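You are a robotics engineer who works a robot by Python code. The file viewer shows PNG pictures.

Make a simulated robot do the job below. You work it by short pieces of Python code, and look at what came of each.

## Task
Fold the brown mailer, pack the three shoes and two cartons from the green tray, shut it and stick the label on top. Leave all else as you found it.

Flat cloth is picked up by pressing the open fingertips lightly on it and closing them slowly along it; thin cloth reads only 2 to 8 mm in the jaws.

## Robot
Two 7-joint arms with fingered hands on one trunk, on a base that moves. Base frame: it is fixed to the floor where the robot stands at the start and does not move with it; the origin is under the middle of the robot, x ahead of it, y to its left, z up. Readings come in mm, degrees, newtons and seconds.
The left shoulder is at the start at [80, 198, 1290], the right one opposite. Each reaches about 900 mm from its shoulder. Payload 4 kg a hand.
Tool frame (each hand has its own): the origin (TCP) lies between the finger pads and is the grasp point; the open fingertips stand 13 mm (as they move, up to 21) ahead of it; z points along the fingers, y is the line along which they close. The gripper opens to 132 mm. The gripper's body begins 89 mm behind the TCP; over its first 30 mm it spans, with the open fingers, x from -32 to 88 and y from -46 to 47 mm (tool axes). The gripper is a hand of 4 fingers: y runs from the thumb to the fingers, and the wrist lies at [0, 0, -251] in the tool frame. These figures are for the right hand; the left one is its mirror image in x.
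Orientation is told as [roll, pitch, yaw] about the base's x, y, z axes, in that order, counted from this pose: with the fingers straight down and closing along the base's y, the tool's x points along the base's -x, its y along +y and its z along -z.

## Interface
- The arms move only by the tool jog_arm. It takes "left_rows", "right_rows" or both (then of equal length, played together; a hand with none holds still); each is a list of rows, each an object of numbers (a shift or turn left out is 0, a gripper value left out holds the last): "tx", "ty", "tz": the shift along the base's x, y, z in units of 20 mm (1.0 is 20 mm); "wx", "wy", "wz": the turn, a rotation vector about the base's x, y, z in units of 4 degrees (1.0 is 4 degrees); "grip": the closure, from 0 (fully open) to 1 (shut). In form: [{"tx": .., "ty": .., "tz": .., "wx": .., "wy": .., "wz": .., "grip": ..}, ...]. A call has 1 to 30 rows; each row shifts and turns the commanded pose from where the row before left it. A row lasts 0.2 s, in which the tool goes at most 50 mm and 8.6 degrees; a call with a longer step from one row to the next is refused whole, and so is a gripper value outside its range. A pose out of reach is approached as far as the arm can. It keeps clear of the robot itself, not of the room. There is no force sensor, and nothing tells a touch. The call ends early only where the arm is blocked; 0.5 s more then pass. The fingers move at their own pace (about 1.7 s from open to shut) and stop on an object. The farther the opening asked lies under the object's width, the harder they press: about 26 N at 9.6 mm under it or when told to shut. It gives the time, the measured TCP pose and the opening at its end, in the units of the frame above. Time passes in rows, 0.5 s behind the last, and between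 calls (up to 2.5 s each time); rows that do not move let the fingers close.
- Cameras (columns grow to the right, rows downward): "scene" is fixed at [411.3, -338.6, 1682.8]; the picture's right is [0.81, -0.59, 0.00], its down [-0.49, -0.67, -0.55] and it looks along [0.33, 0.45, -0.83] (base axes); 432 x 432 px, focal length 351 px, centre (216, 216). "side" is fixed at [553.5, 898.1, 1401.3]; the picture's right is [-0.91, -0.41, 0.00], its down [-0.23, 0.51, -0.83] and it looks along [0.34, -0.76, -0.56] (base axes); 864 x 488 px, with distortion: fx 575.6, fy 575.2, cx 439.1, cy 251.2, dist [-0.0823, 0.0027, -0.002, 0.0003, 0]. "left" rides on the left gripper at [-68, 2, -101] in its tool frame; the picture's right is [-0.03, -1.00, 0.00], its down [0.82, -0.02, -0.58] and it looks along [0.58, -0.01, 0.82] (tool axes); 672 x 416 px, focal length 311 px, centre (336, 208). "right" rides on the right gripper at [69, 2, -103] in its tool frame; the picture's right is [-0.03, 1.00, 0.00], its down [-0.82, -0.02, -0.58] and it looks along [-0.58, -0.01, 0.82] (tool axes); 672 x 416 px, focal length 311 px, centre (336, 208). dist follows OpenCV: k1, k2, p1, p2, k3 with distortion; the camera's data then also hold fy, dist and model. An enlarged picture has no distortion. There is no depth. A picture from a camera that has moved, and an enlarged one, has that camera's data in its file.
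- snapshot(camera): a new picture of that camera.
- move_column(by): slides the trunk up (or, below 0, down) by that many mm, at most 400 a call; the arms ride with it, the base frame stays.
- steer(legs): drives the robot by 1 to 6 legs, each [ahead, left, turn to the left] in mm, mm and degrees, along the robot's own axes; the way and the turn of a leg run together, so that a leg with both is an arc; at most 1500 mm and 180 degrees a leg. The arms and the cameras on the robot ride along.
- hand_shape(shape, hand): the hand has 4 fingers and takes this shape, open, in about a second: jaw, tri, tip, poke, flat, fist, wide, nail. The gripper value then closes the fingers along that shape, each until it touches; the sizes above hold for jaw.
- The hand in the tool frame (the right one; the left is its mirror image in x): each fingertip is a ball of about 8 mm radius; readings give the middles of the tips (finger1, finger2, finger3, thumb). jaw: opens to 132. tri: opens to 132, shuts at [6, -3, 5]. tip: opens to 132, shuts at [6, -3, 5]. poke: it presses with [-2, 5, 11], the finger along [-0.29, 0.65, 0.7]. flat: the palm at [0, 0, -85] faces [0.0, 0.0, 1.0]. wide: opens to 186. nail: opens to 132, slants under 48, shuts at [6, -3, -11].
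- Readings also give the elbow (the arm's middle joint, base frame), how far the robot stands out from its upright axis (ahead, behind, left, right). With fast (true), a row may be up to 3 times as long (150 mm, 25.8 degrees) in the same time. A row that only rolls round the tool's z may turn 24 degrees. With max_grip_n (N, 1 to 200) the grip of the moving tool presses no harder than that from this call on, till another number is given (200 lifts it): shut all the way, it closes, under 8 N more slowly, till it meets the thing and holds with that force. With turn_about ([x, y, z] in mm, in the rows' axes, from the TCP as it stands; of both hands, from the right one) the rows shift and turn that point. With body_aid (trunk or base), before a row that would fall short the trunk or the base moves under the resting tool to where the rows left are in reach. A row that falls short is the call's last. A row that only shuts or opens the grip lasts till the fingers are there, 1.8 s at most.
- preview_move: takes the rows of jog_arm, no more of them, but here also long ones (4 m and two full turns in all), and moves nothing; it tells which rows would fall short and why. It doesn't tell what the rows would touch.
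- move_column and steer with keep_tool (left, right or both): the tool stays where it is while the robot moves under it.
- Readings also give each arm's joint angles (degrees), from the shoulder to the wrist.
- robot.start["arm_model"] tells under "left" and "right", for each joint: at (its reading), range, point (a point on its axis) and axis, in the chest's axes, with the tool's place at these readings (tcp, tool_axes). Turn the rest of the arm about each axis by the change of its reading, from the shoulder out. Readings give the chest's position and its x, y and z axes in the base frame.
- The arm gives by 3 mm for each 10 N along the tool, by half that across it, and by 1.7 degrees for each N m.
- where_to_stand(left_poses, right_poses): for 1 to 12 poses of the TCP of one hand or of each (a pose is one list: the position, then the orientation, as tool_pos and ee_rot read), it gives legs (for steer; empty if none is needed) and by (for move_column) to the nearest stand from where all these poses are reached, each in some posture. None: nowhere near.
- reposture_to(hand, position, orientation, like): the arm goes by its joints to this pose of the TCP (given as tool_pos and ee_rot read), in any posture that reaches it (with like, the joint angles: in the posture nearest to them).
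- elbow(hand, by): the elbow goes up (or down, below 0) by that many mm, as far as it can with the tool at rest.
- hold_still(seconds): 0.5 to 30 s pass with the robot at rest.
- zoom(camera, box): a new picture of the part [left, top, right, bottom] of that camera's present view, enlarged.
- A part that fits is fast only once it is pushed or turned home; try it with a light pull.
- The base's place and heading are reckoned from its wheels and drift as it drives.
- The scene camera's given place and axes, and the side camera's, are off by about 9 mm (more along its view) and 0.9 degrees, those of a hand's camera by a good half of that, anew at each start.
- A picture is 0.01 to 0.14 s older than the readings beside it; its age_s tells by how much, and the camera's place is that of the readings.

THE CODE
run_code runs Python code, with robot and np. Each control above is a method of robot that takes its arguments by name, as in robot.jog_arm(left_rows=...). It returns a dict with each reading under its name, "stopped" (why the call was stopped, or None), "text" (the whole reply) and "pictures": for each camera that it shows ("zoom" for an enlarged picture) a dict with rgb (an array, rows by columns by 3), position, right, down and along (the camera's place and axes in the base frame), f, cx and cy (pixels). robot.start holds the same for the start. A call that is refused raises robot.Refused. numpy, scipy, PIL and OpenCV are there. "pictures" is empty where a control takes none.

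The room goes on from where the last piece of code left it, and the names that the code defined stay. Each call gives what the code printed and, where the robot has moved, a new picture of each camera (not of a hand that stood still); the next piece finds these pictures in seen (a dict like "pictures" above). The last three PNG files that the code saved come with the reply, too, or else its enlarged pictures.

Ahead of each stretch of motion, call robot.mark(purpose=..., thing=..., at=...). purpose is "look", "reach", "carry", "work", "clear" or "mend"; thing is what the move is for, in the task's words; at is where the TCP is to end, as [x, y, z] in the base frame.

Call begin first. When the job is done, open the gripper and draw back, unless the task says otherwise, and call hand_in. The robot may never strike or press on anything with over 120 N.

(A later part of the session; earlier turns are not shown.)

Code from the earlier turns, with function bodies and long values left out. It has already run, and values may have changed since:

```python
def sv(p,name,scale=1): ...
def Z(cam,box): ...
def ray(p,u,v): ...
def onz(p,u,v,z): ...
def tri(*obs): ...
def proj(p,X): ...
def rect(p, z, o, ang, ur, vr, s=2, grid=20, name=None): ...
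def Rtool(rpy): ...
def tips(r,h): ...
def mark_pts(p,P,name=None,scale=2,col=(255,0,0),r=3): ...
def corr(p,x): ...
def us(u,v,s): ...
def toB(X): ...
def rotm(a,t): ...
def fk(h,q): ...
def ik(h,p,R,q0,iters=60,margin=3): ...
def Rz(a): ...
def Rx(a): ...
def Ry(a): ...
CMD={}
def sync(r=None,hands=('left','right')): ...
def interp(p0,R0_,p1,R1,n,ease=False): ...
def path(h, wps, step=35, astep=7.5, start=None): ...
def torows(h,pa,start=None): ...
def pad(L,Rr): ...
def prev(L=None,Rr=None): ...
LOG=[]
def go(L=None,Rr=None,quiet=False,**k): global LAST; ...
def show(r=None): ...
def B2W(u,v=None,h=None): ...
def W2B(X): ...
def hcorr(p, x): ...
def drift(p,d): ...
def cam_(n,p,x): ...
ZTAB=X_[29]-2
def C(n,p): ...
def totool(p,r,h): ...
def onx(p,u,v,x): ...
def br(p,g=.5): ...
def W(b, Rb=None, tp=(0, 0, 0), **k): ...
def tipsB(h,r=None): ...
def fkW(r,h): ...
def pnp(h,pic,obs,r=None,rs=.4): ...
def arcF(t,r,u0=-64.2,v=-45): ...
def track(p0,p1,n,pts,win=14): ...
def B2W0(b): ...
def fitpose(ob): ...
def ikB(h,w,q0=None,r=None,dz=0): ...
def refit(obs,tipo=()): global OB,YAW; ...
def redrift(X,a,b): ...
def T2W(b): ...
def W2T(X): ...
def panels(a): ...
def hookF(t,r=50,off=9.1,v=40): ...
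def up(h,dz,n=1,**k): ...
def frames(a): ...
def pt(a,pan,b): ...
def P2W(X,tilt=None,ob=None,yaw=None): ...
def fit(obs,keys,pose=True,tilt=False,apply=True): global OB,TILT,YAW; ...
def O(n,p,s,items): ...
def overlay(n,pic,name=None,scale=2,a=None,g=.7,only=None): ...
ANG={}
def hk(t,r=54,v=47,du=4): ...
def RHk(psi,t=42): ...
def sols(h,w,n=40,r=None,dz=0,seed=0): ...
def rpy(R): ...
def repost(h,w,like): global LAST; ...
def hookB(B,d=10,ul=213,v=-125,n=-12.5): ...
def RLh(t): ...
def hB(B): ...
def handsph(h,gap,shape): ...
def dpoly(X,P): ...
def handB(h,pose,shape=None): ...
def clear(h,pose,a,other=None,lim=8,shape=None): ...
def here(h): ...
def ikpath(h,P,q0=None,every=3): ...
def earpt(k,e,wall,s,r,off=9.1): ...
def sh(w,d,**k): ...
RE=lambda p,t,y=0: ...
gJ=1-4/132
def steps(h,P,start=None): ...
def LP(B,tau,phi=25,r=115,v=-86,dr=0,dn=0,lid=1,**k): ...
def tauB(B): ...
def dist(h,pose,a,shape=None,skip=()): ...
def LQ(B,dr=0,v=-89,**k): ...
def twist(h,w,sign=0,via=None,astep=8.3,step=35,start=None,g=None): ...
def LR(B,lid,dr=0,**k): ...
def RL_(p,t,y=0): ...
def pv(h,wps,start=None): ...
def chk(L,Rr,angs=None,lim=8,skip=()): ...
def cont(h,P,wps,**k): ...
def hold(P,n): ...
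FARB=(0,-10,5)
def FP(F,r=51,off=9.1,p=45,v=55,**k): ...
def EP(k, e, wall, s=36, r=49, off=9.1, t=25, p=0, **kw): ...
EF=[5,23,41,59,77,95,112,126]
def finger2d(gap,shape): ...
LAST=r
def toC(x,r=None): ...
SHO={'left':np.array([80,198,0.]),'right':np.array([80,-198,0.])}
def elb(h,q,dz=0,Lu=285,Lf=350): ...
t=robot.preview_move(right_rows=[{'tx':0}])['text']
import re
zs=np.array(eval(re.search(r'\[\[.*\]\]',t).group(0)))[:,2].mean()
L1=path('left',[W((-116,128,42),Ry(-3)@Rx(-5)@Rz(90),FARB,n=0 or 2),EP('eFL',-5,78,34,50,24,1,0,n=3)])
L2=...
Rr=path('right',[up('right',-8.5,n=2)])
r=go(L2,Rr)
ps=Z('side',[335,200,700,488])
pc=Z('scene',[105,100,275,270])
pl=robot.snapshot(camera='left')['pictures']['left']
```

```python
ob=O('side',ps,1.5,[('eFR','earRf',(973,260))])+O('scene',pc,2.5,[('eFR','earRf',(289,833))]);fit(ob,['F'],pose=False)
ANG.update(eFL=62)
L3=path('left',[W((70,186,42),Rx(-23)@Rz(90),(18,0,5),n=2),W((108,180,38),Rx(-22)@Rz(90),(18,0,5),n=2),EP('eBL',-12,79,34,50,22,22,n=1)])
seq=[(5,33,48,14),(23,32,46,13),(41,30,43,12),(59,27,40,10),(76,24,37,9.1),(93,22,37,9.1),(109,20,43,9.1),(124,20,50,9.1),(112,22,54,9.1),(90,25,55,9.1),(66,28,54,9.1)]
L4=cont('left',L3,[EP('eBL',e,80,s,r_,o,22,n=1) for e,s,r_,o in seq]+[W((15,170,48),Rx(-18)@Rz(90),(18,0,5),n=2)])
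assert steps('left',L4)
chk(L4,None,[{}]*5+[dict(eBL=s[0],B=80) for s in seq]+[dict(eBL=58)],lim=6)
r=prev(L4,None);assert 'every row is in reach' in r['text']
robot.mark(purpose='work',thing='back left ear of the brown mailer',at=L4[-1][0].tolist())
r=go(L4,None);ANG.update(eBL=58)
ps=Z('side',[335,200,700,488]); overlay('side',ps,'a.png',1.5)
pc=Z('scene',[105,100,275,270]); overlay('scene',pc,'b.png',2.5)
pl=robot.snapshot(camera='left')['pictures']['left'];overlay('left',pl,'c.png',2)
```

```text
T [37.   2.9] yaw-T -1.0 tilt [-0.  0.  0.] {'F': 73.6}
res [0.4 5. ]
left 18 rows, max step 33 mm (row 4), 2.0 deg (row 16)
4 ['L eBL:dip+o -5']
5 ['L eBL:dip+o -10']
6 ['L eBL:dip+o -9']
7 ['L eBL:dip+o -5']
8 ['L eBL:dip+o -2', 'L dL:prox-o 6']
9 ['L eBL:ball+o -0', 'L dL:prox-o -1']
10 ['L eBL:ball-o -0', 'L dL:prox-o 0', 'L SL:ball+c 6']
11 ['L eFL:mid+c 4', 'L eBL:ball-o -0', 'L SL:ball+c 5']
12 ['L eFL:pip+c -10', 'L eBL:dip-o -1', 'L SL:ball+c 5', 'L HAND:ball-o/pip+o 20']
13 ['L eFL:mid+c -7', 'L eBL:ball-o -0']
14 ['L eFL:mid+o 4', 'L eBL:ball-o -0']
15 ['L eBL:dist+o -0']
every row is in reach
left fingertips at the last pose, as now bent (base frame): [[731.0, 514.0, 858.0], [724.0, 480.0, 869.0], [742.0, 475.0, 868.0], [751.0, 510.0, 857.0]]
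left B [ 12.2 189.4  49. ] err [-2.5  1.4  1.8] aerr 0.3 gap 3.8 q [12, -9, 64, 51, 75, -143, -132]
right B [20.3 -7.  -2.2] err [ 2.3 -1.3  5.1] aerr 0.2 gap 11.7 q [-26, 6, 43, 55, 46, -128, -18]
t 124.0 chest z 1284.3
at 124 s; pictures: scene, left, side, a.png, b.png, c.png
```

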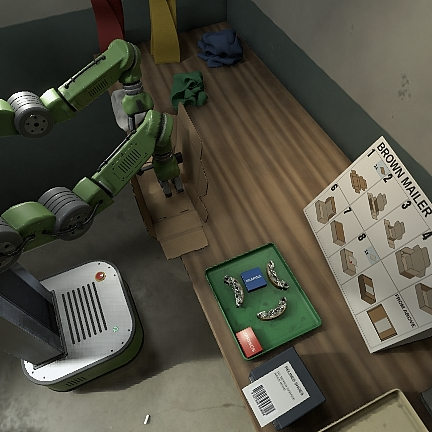

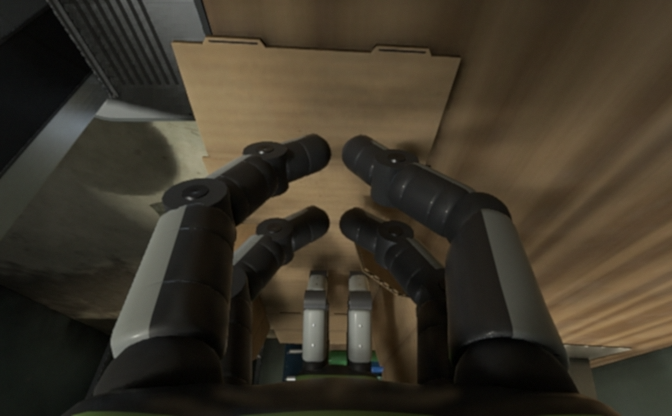

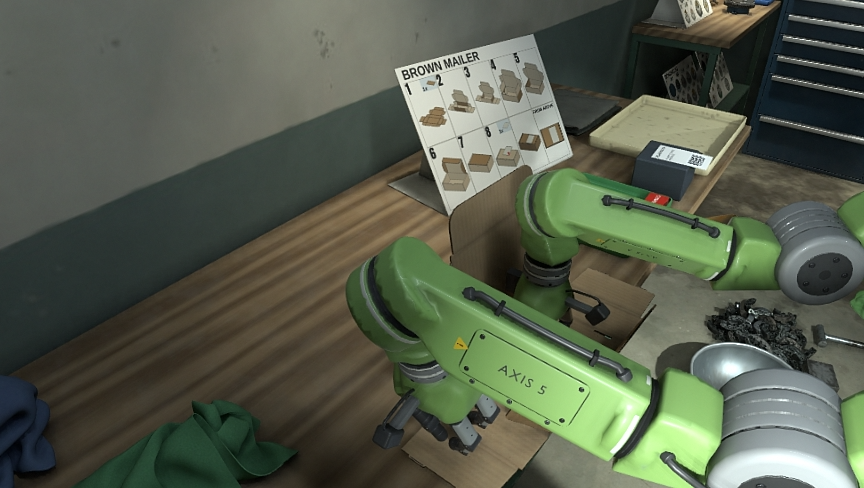

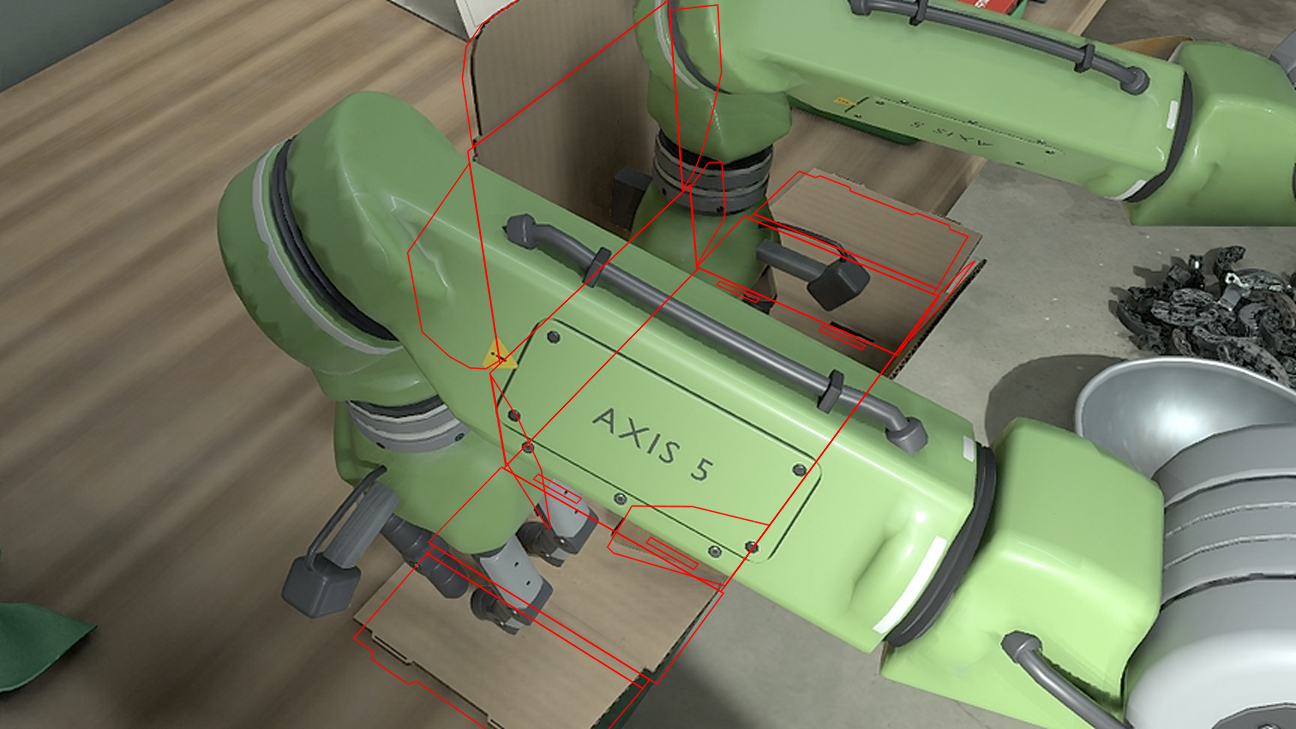

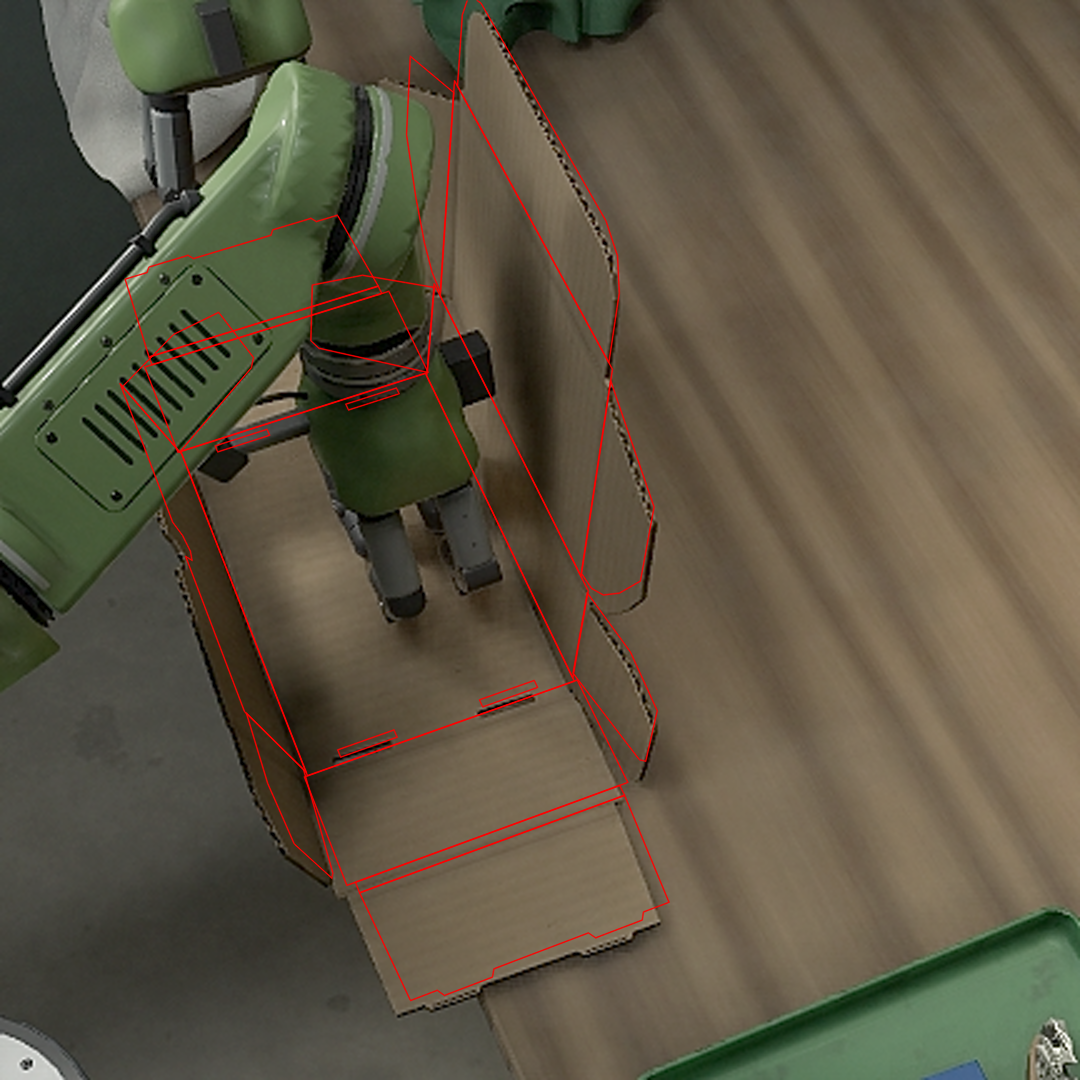

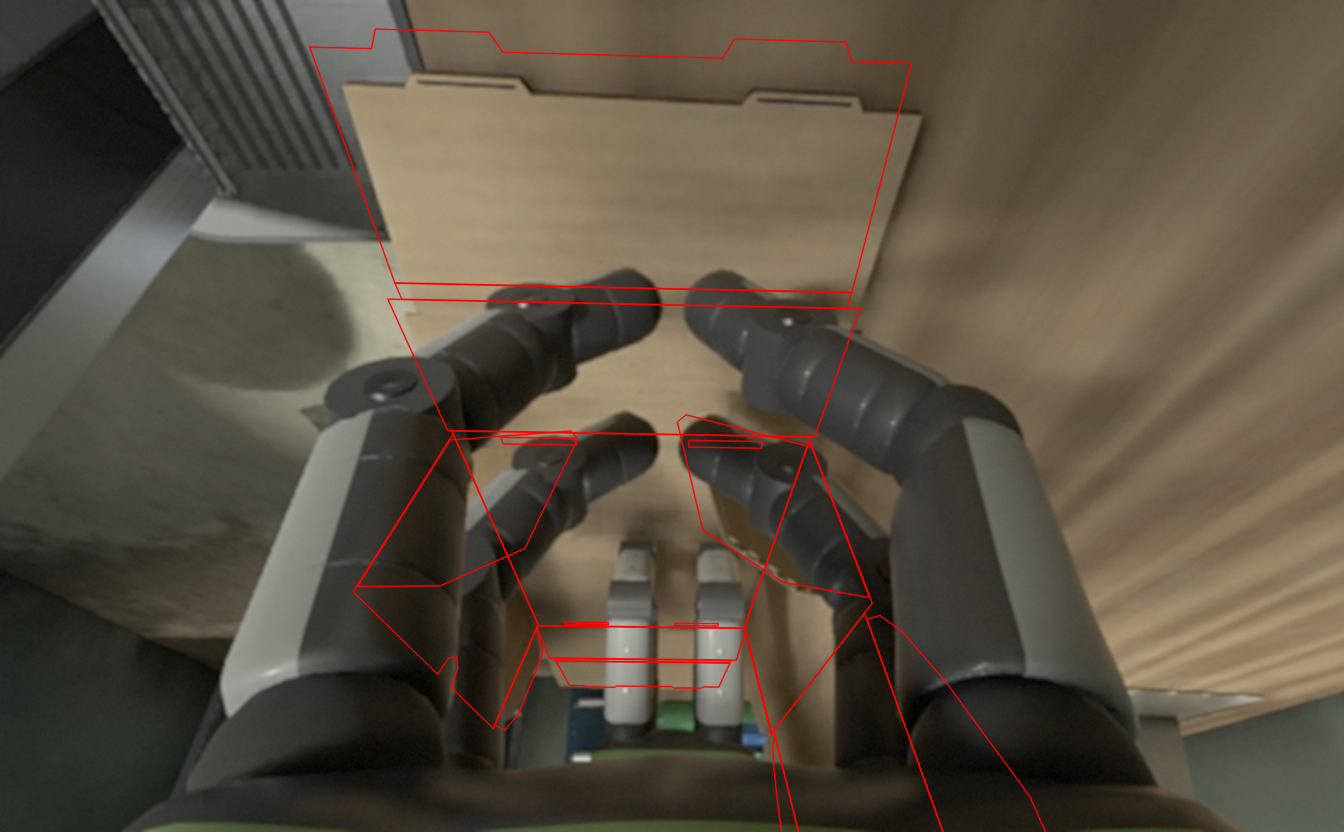

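```python
pr=robot.snapshot(camera='right')['pictures']['right']
ob=O('scene',pc,2.5,[('base','slotRf',(363,752)),('base','slotRb',(507,705)),('IR','Rin_f',(398,1016)),('IR','Rin_b',(660,923)),('dR','lidR',(654,521)),('eBR','earRb',(655,727)),('eFR','earRf',(281,848)),('T',(257.5,-92),(607,380)),('dL','lidL',(378,78))])
ob+=O('side',ps,1.5,[('IL','Lin_b',(356,618)),('IR','Rin_f',(981,233)),('IR','Rin_b',(813,167)),('eFR','earRf',(986,259)),('T',(257.5,92),(477,142))])
ob+=O('left',pl,2,[('IL','Lin_f',(344,83)),('IL','Lin_b',(921,114))])
ANG['dL']=20
fit(ob,['F','B','lid','dL','eBR','eFR'])
overlay('left',pl,'a.png',2);overlay('right',pr,'b.png',2);overlay('scene',pc,'c.png',2.5);
```

```text
T [36.  -3.9] yaw-T -2.4 tilt [-0. -0.  0.] {'F': 89.6, 'B': 81.0, 'lid': -2.5, 'dL': 27.3, 'eBR': -13.4, 'eFR': -17.6}
res [1.3 1.  0.5 0.8 2.2 0.3 0.1 1.9 0.4 1.  1.6 0.9 0.4 2.7 1.7 2. ]
at 124 s; pictures: a.png, b.png, c.png
```

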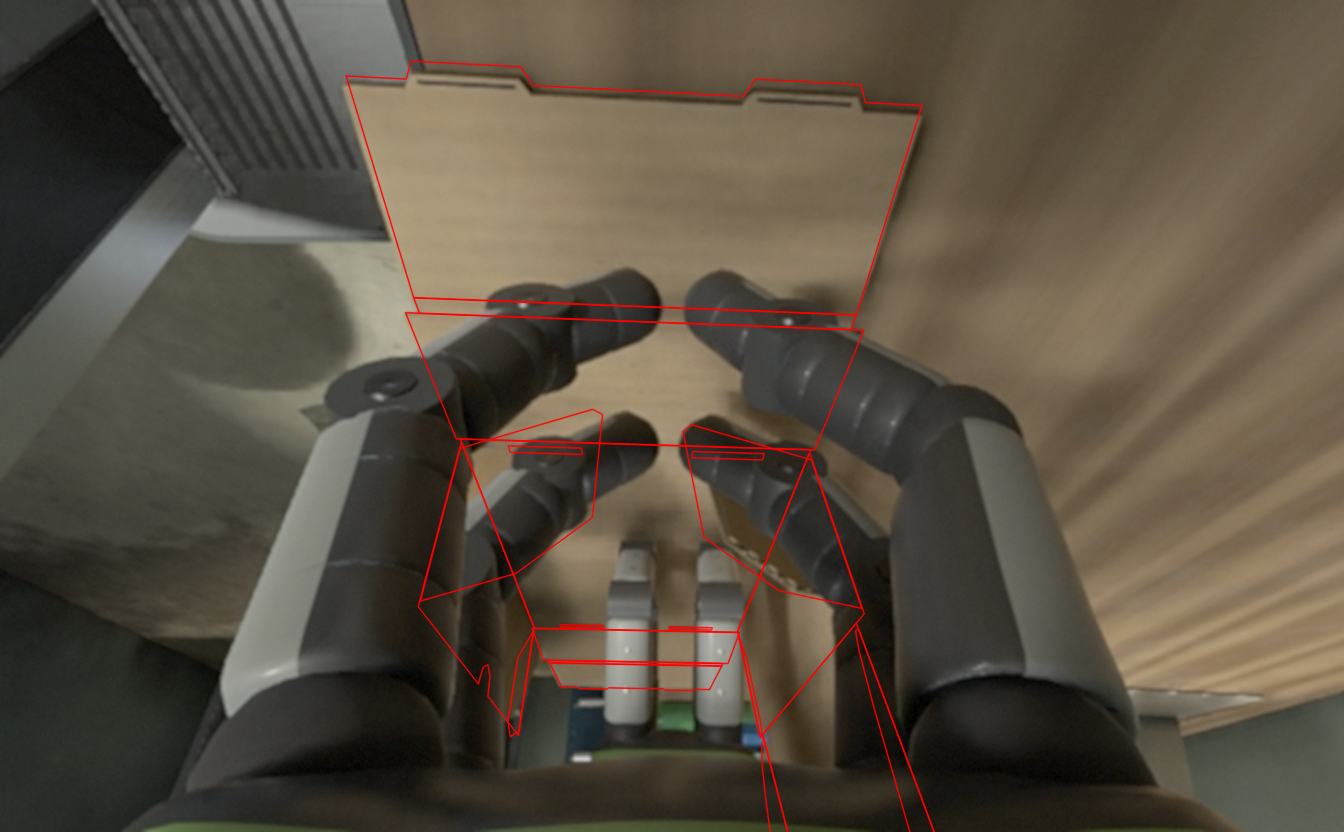

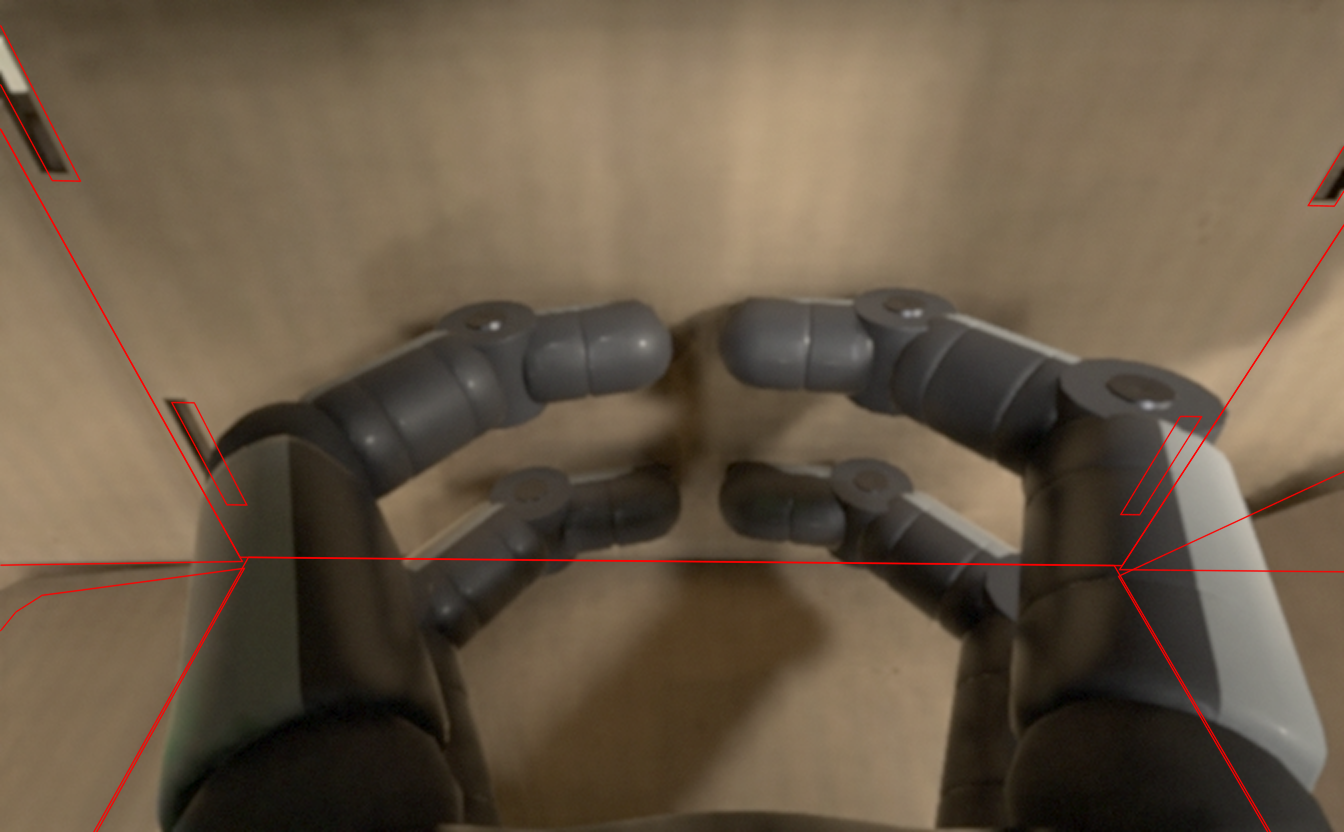

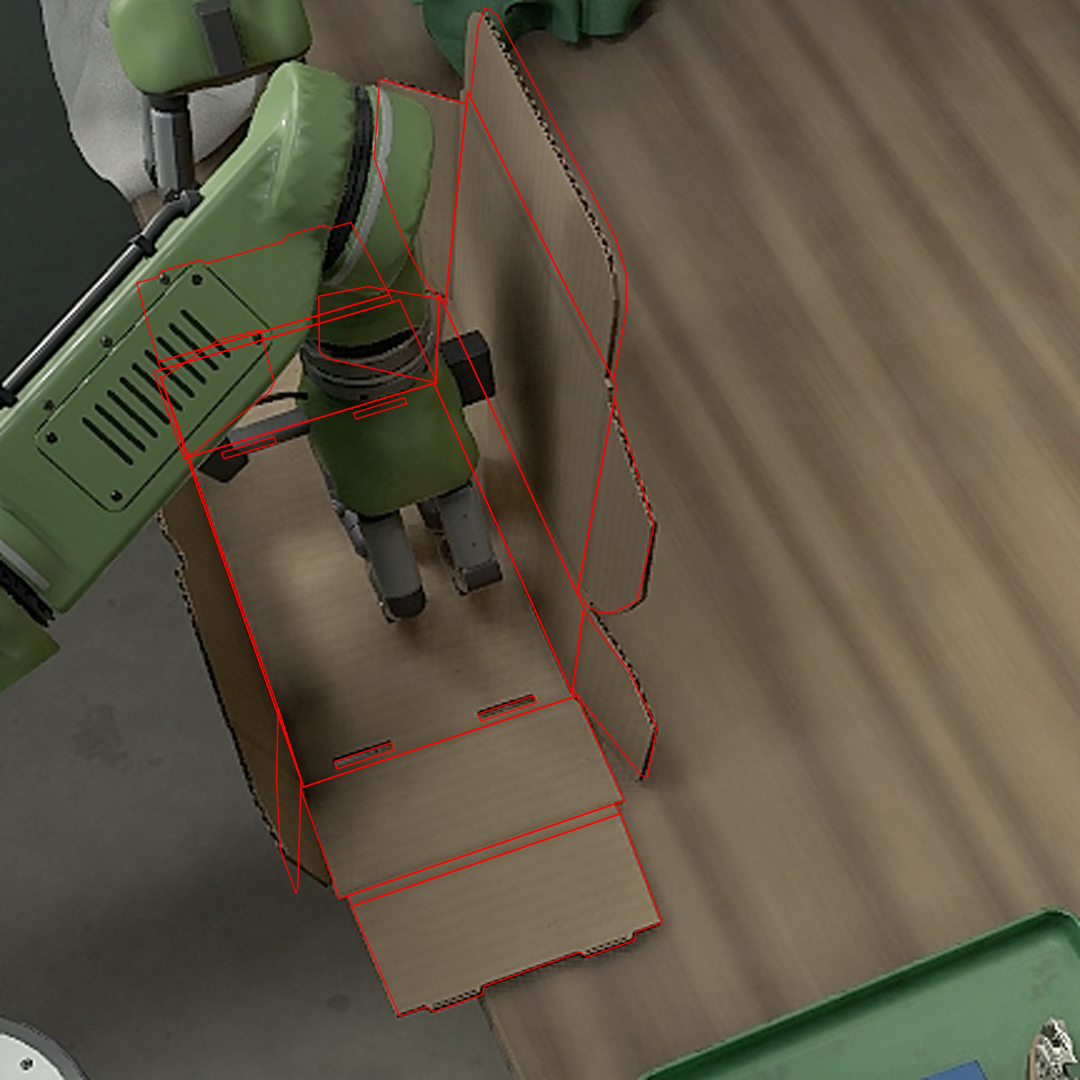

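```python
ANG.update(F=70,eFR=0,eFL=62,eBL=58,B=80,lid=-1)
for v in(150,165,180,210,235):print(v,'edge u',-(W2T(B2W((0,v,0)))[0]))
for p_,t_ in((70,-20),(70,-10),(70,0),(60,-10),(80,-15),(80,25),(80,35),(80,45),(85,55)):
    w=W((-57,172,-14),RL_(p_,t_),(18,0,5));q=(w['p'],w['R'],gJ)
    print(p_,t_,elb('left',q),elb('left',q,80),sols('left',w,12),pv('left',[W((-60,180,60),RL_(25,min(t_,5))),w])[:150])
```

```text
150 edge u -42.43005448556741
165 edge u -43.07024930229606
180 edge u -43.710444119024736
210 edge u -44.99083375248204
235 edge u -46.05782511369638
70 -20 [-20, 265, -267] [18, 239, -283] [[-33, -24, -14, 114, -61, -58, 10], [-33, -34, 6, 104, 88, 58, 160]] every row is in reach
70 -10 [-56, 244, -255] [-13, 230, -276] [[-18, -30, -9, 115, -67, -29, -4], [-18, -63, 54, 74, -90, -28, 20], [-18, -35, 0, 110, 97, 29, 162]] every row is in reach
70 0 [-70, 191, -252] [-25, 193, -273] [[3, -37, 1, 110, 52, -8, -139], [3, -63, 52, 77, 132, -8, 140], [3, -63, 52, 77, -53, 8, -44], [3, -51, 29, 93, -102, 7, 7]] every row is in reach
60 -10 [-61, 241, -253] [-28, 231, -270] [[-16, -48, 26, 103, -37, -35, -32], [-17, -40, 11, 112, 127, 37, 127]] every row is in reach
80 -15 [-24, 255, -268] [30, 225, -287] [[-28, -30, -3, 101, -89, -47, 32], [-28, -59, 58, 57, 54, 51, -158]] every row is in reach
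80 25 [20, 148, -283] [71, 190, -293] [[40, -55, 77, 29, 119, -80, 169], [40, -52, 65, 44, -108, 79, -50]] left hand would fall short: row 8, 9, 10 (row 8: the arm would meet the robot's body; short by 17.0 mm and 11.0 degrees; another posture of the arm re
80 35 [53, 172, -291] [109, 225, -290] [[43, -7, -18, 98, 113, -96, -162], [43, -42, 63, 37, -121, 94, -54]] left hand would fall short: row 9, 10, 11 (row 9: the arm would meet the robot's body; short by 18.0 mm and 12.0 degrees; another posture of the arm r
80 45 [86, 204, -293] [172, 287, -266] [[44, 0, -18, 90, 118, -110, -155], [44, -32, 60, 30, -132, 107, -59]] every row is in reach
85 55 [134, 248, -284] [190, 301, -276] [[43, 10, -19, 77, 126, -123, -156], [43, 2, -3, 69, -140, 123, -62]] every row is in reach
at 124 s; pictures: scene, side
```

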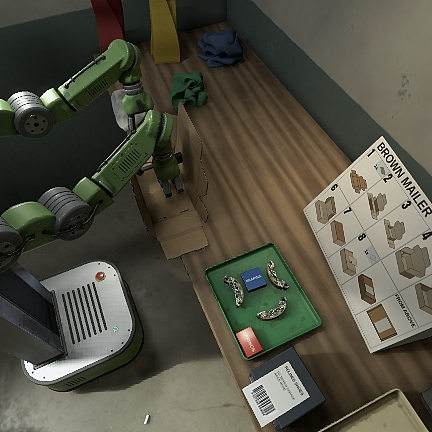

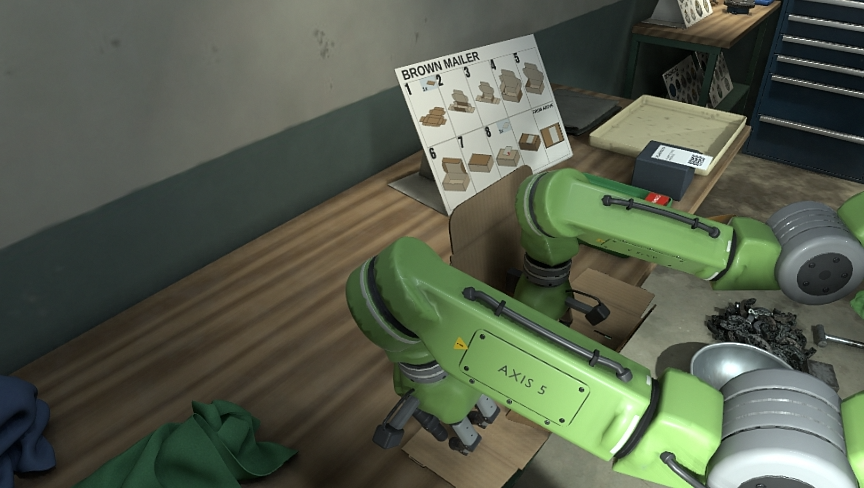

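```python
def SP(side,S,I,r,u,p,t,gap,off=9.1,**k):
    # far inner fingertip on the flap's outer face, r from the side hinge
    sg=1 if side=='L' else -1;a={'S'+side:S,'I'+side:I}
    b=pt(a,('S' if r<=67 else 'I')+side,(u,sg*(107+r),1.1-off))
    Rb=RL_(p,t) if side=='L' else RE(p,t)
    return W(b,Rb,(18*sg,gap/2+8,5),g=1-gap/132,**k)
print([W2B(x) for x in [CMD['right'][0]]])
Rr=path('right',[dict(p=CMD['right'][0]+[0,0,16],n=2),W((14,-37,9),np.eye(3),n=2),W((14,-37,-12),np.eye(3),n=2)])
R90L=lambda p,t:Ry(-p)@Rx(-t)@Rz(90);PFL=(18,-10,5)
L1=path('left',[W((-50,172,50),R90L(2,8),PFL,n=3),W((-108,138,49),R90L(4,0),PFL,n=3),W((-116,92,48),R90L(6,0),PFL,n=2),W((-84,90,49),R90L(6,0),PFL,n=3),W((-108,96,48),R90L(8,-2),PFL,n=2)])
wH=SP('L',0,0,55,-55,78,-12,4,off=16)
wH0=sh(wH,(-32,0,0))
L2=L1+twist('left',wH0,via=B2W((-128,140,30)),start=L1[-1][:2],g=gJ)
L2=cont('left',L2,[dict(wH,n=2)])
steps('left',L2)
an=[{}]*8+[dict(F=74),dict(F=82),dict(F=88),dict(F=80),dict(F=78)]
chk(L2,Rr,an,skip=('R base:ball','R TABLE:ball'))
print([elb('left',q) for q in L2]);print(ikpath('left',L2))
prev(L2,Rr);
```

```text
[array([18.7,  1. , -7.3])]
left 30 rows, max step 24 mm (row 1), 8.1 deg (row 22)
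5 ['R base:dist+c -8']
6 ['R base:dist+c -8']
7 ['R base:dist+c -8']
8 ['L F:dip-o 3', 'R base:dist+c -8']
9 ['L F:dip-o 0', 'L eFL:dip-o 8', 'R base:dist+c -8']
10 ['L F:dip-o -3', 'L eFL:dip-o 6', 'R base:dist+c -8']
11 ['L F:dip-o 0', 'L eFL:dip-o 6', 'R base:dist+c -8']
12 ['R base:dist+c -8']
13 ['R base:dist+c -8']
14 ['R base:dist+c -8']
15 ['R base:dist+c -8']
16 ['R base:dist+c -8']
17 ['R base:dist+c -8']
18 ['R base:dist+c -8']
19 ['R base:dist+c -8']
20 ['R base:dist+c -8']
21 ['R base:dist+c -8']
22 ['R base:dist+c -8']
23 ['R base:dist+c -8']
24 ['R base:dist+c -8']
25 ['R base:dist+c -8']
26 ['R base:dist+c -8']
27 ['R base:dist+c -8']
28 ['L SL:ball+o 7', 'R base:dist+c -8']
29 ['L SL:dip+o 2', 'L sL:ball-o 7', 'L IL:dist-o 5', 'L TABLE:ball+o 4', 'R base:dist+c -8']
[[198, 220, -267], [175, 213, -277], [152, 207, -284], [130, 202, -289], [107, 198, -292], [85, 198, -293], [78, 198, -293], [72, 200, -293], [83, 197, -293], [93, 195, -293], [103, 193, -292], [88, 196, -293], [72, 200, -293], [48, 207, -291], [23, 216, -287], [0, 226, -280], [-22, 238, -272], [-41, 250, -262], [-56, 262, -251], [-67, 274, -242], [-74, 285, -234], [-76, 294, -228], [-76, 300, -226], [-74, 303, -226], [-69, 302, -230], [-64, 297, -235], [-57, 288, -243], [-48, 274, -252], [-44, 260, -258], [-37, 249, -263]]
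[(0, [11, -14, 67, 56, 72, -143, -131], 0.0), (3, [4, -35, 72, 75, 63, -144, -128], 0.0), (6, [-9, -46, 71, 89, 54, -140, -120], 0.0), (9, [-13, -42, 71, 86, 52, -139, -117], 0.2), (12, [-15, -46, 69, 92, 48, -136, -118], 0.0), (15, [-19, -53, 56, 109, 27, -113, -109], 0.0), (18, [-25, -57, 43, 119, 5, -88, -92], 0.1), (21, [-31, -58, 30, 119, -20, -65, -63], 0.1), (24, [-34, -51, 17, 113, -51, -51, -21], 0.2), (27, [-30, -39, 3, 102, -89, -45, 33], 0.1), (29, [-23, -35, 4, 100, -92, -38, 28], 0.0)]
every row is in reach
left fingertips at the last pose, as now bent (base frame): [[657.0, 483.0, 770.0], [666.0, 481.0, 805.0], [666.0, 501.0, 806.0], [658.0, 503.0, 770.0]]
right fingertips at the last pose, as now bent (base frame): [[665.0, 284.0, 819.0], [700.0, 274.0, 819.0], [694.0, 253.0, 819.0], [658.0, 261.0, 819.0]]
at 124 s; pictures: scene, side
```

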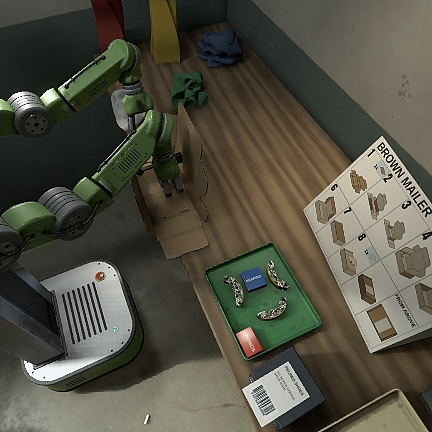

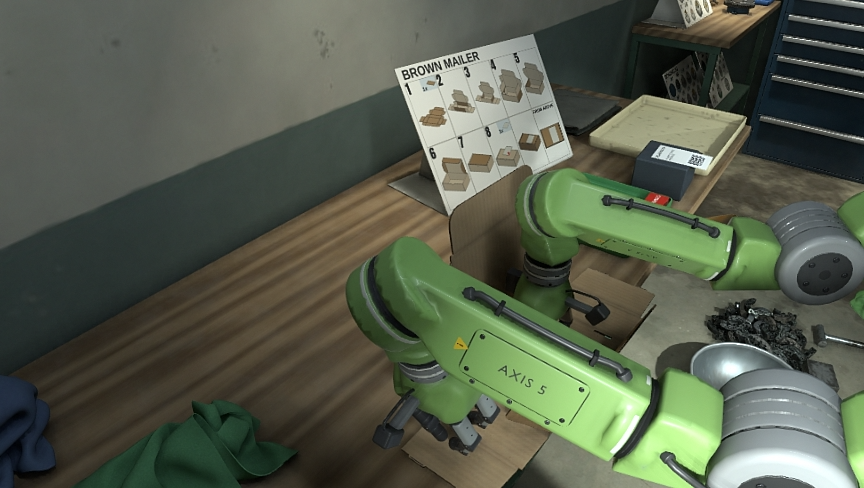

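```python
wH=SP('L',0,0,55,-56,78,-12,4,off=18);wH0=sh(wH,(-31,0,0))
L2=L1+twist('left',wH0,via=B2W((-128,140,30)),start=L1[-1][:2],g=gJ)
L2=cont('left',L2,[dict(wH,n=2)])
assert steps('left',L2)
La,Ra=pad(L2,Rr)
robot.mark(purpose='work',thing='front wall of the brown mailer',at=L1[10][0].tolist())
r=go(La[:13],Ra[:13],quiet=True)
if not r['stopped']:
    robot.mark(purpose='reach',thing='left side wall of the brown mailer',at=L2[-1][0].tolist())
    r=go(La[13:],None)
ANG.update(F=78)
ps=Z('side',[335,200,700,488]); overlay('side',ps,'a.png',1.5)
pc=Z('scene',[105,100,275,270]); overlay('scene',pc,'b.png',2.5)
pl=robot.snapshot(camera='left')['pictures']['left'];overlay('left',pl,'c.png',2);print(tipsB('left'))
```

```text
left 30 rows, max step 24 mm (row 1), 8.1 deg (row 22)
left B [-66.1 173.7 -32.9] err [1.2 2.7 0.1] aerr 0.3 gap 3.8 q [-23, -36, 5, 99, -92, -38, 28]
right B [ 15.1 -36.4   0.6] err [ 1.2  0.3 12.6] aerr 0.6 gap 14.6 q [-22, 1, 47, 57, 48, -132, -17]
t 131.7 chest z 1282.5
[[-62.7 165.1 -52.3]
 [-54.9 165.  -17.2]
 [-59.6 184.6 -15.6]
 [-67.1 184.9 -51.9]]
at 132 s; pictures: scene, right, left, side, a.png, b.png, c.png
```

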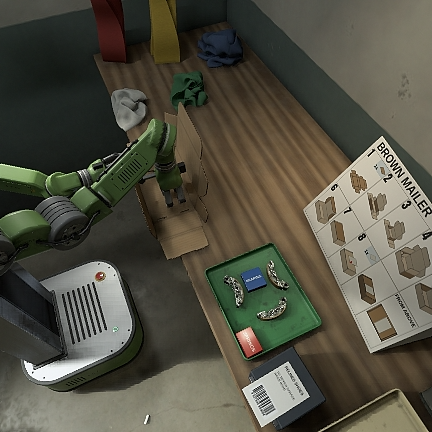

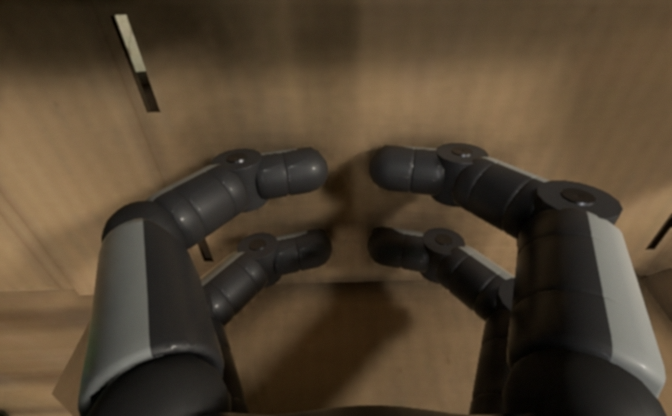

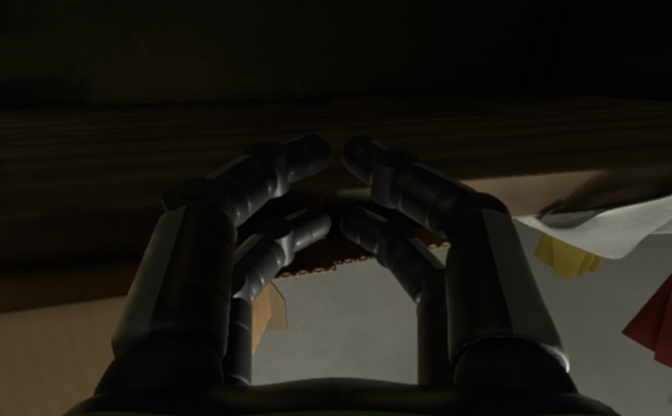

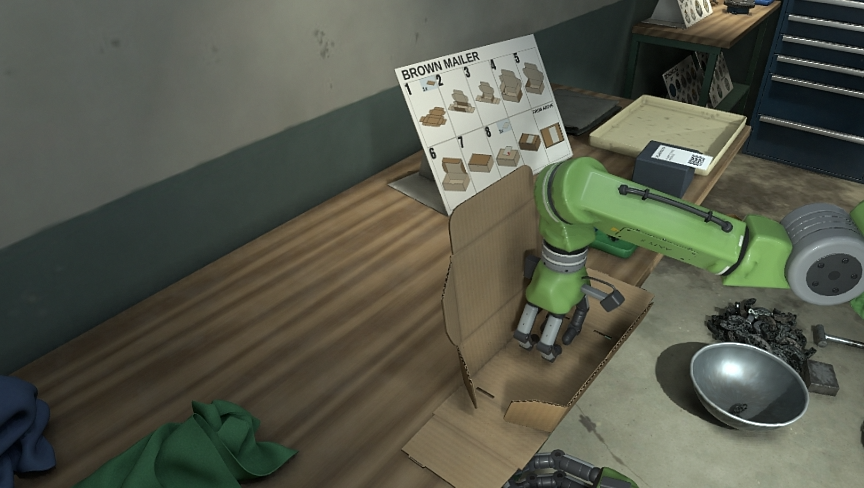

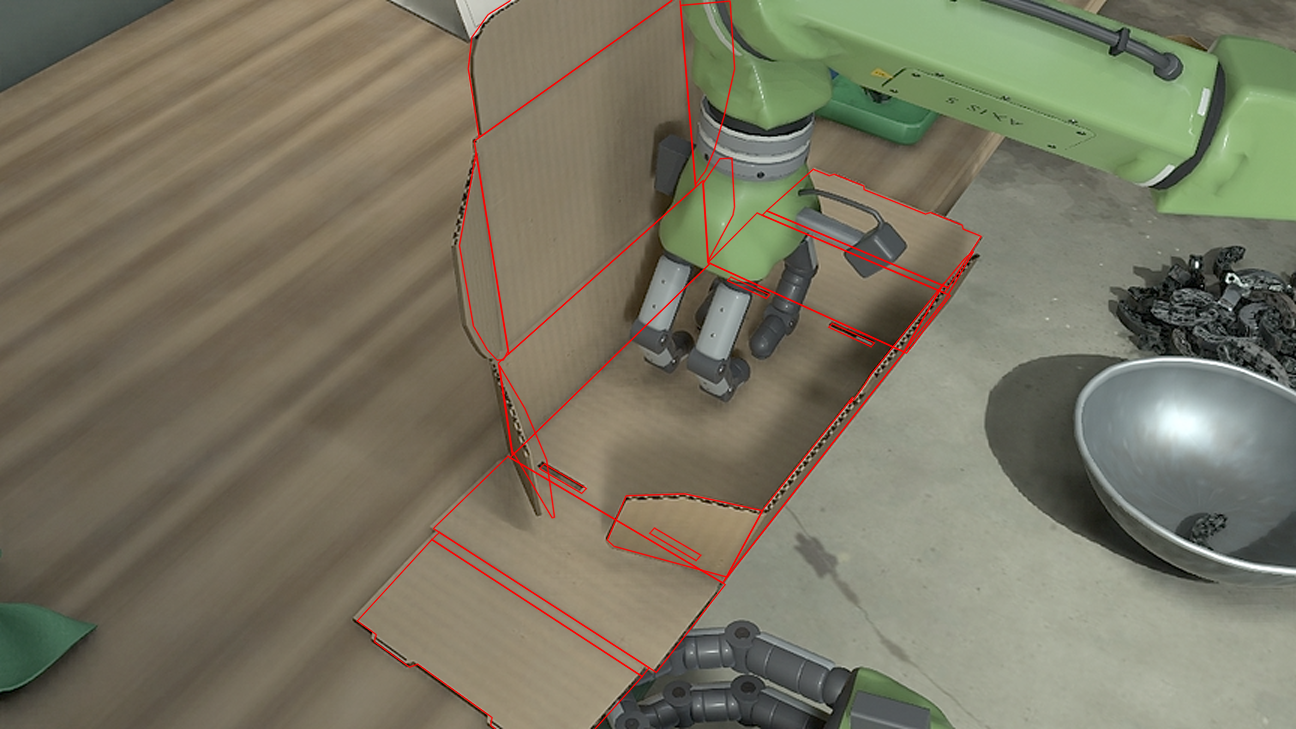

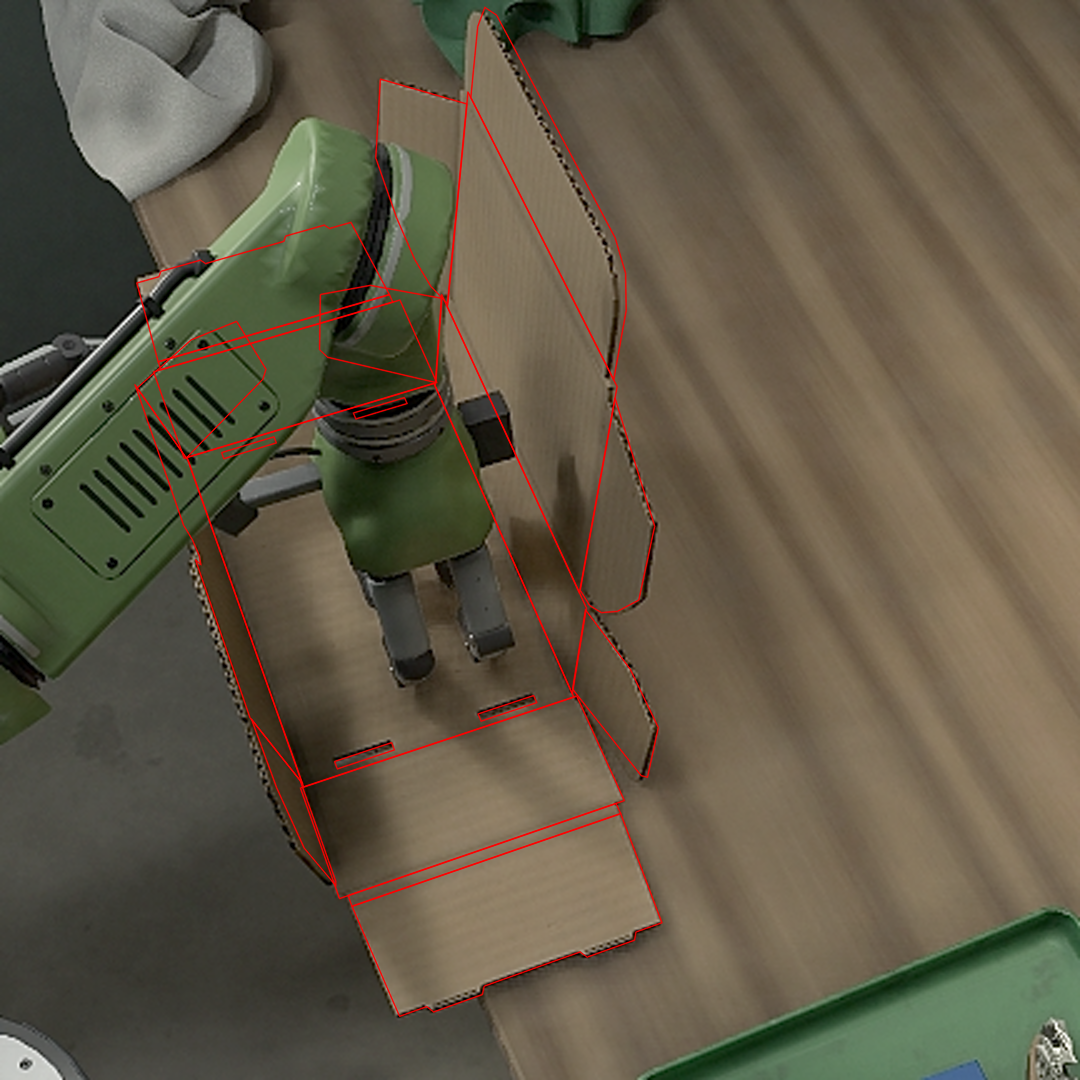

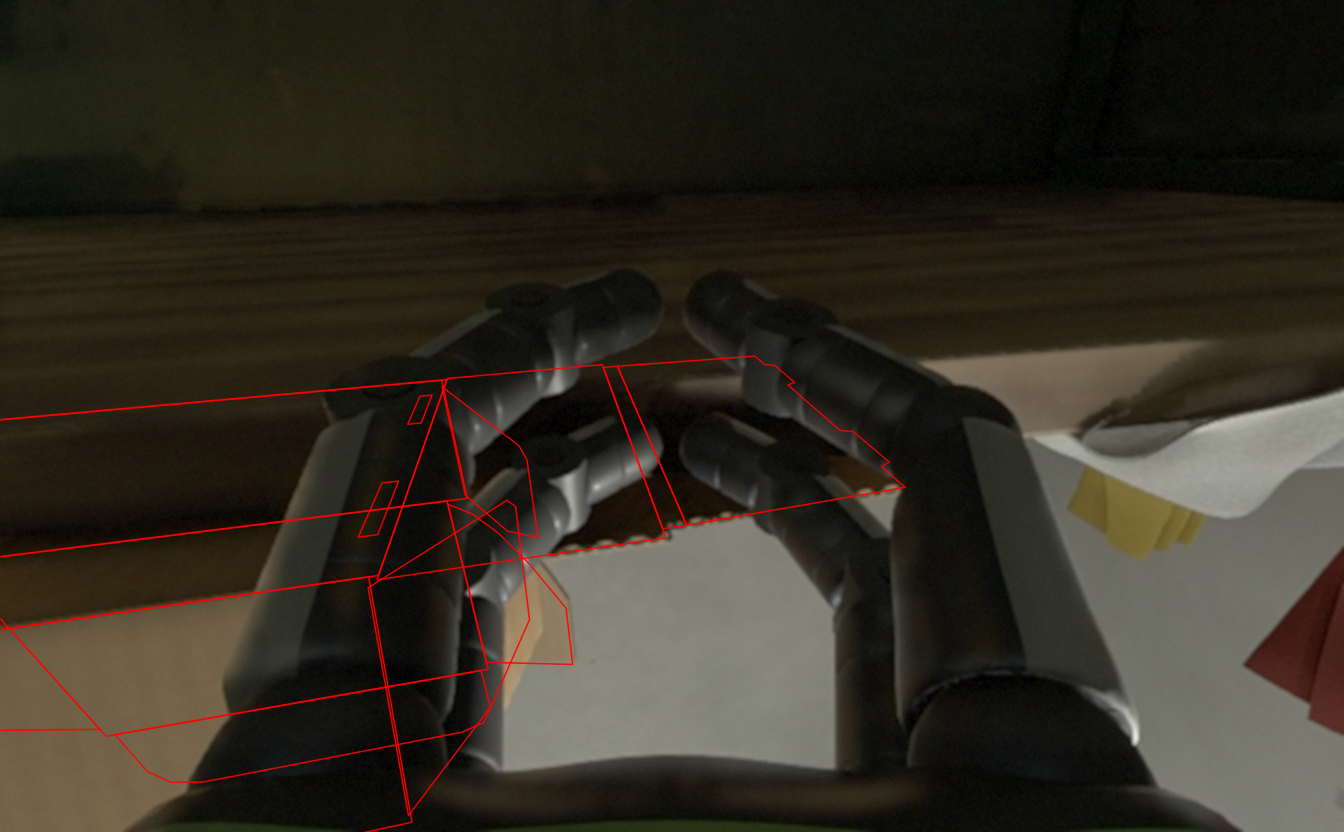

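```python
ANG.update(eBL=50,F=77,dL=25)
def SP(side,S,I,r,u,p,t,gap,y=0,off=9.1,**k):
    sg=1 if side=='L' else -1;a={'S'+side:S,'I'+side:I}
    b=pt(a,('S' if r<=67 else 'I')+side,(u,sg*(107+r),1.1-off))
    Rb=RL_(p,t,y) if side=='L' else RE(p,t,y)
    return W(b,Rb,(18*sg,gap/2+8,5),g=1-gap/132,**k)
tab=[(2,0,55,-56,78,-12,4,0),(13,0,56,-56,78,-12,4,0),(23,1,63,-55.5,76,-12,4,0),(33,2,74,-55,73,-12,4,0),(43,3,87,-54,69,-12,4,0),(53,4,99,-53,64,-11,4,0),(62,5,108,-52.5,58,-9,4,0),(71,6,114,-52,52,-5,4,0),(79,7,117,-52,46,-1,4,0),(86,8,118,-51,39,3,4,0),
(90,9,118,-50,32,7,4,1),(91,10,118,-49,25,10,8,3),(92,12,118,-47,18,13,14,5),(92,14,117,-44,11,17,22,8),(92,17,116,-38,4,20,30,11),(92,22,115,-24,0,23,38,12),(92,28,114,-6,0,25,46,9),(92,34,114,10,0,25,52,4),(92,40,114,18,0,25,56,0)]
LS=path('left',[SP('L',*x,n=1) for x in tab])
earS=lambda S,e0:max(e0,min(90,e0+(90-e0)*(S-15)/75))
an=[dict(SL=x[0],IL=x[1],eFL=earS(x[0],62),eBL=earS(x[0],50)) for x in tab]
steps('left',LS);chk(LS,None,an,lim=7)
print([elb('left',q) for q in LS]);print(ikpath('left',LS));prev(LS,None);
```

```text
left 19 rows, max step 23 mm (row 5), 8.9 deg (row 13)
0 ['L SL:dip+o -4', 'L sL:ball-o 1', 'L IL:ball-o -0', 'L TABLE:ball+o 5']
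1 ['L SL:dip+o -6', 'L sL:ball+o 3', 'L IL:ball-o 4', 'L TABLE:ball+o 6']
2 ['L SL:dip+o -7', 'L sL:dist+o -1', 'L IL:ball+o 2']
3 ['L SL:dip+o -6', 'L sL:dist+o -7', 'L IL:dist+o -7']
4 ['L SL:dip+o 7', 'L sL:dip+o 2', 'L IL:dist+o -8']
5 ['L IL:dist+o -9']
6 ['L IL:dist+o -9']
7 ['L IL:dist+o -8']
8 ['L IL:dist+o -7']
9 ['L IL:dip+o -6']
10 ['L IL:dip+o -5']
11 ['L IL:dist+o -2']
12 ['L IL:dist+o -1']
13 ['L IL:ball+o -0']
14 ['L IL:ball+o -0']
15 ['L IL:ball+o 0']
16 ['L IL:ball+o 0']
17 ['L IL:ball+o -0']
18 ['L IL:ball+c -0']
[[-43, 253, -260], [-48, 254, -257], [-60, 251, -252], [-72, 247, -246], [-81, 245, -241], [-84, 243, -239], [-78, 239, -243], [-65, 230, -252], [-42, 222, -265], [-6, 212, -280], [33, 203, -289], [74, 198, -293], [114, 199, -291], [152, 203, -284], [187, 207, -273], [212, 210, -261], [220, 212, -257], [222, 212, -256], [219, 210, -257]]
[(0, [-23, -37, 6, 101, -90, -37, 26], 0.3), (3, [-17, -46, 16, 109, -66, -31, -5], 0.2), (6, [-14, -61, 44, 115, -13, -51, -50], 0.2), (9, [-9, -61, 65, 110, 25, -89, -59], 0.1), (12, [1, -52, 88, 80, 60, -125, -52], 0.1), (15, [5, -22, 91, 39, 87, -152, -38], 0.0), (18, [5, -16, 82, 41, 81, -141, -35], 0.0)]
every row is in reach
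left fingertips at the last pose, as now bent (base frame): [[685.0, 415.0, 919.0], [720.0, 406.0, 919.0], [725.0, 423.0, 910.0], [689.0, 433.0, 910.0]]
at 132 s; pictures: scene, side
```

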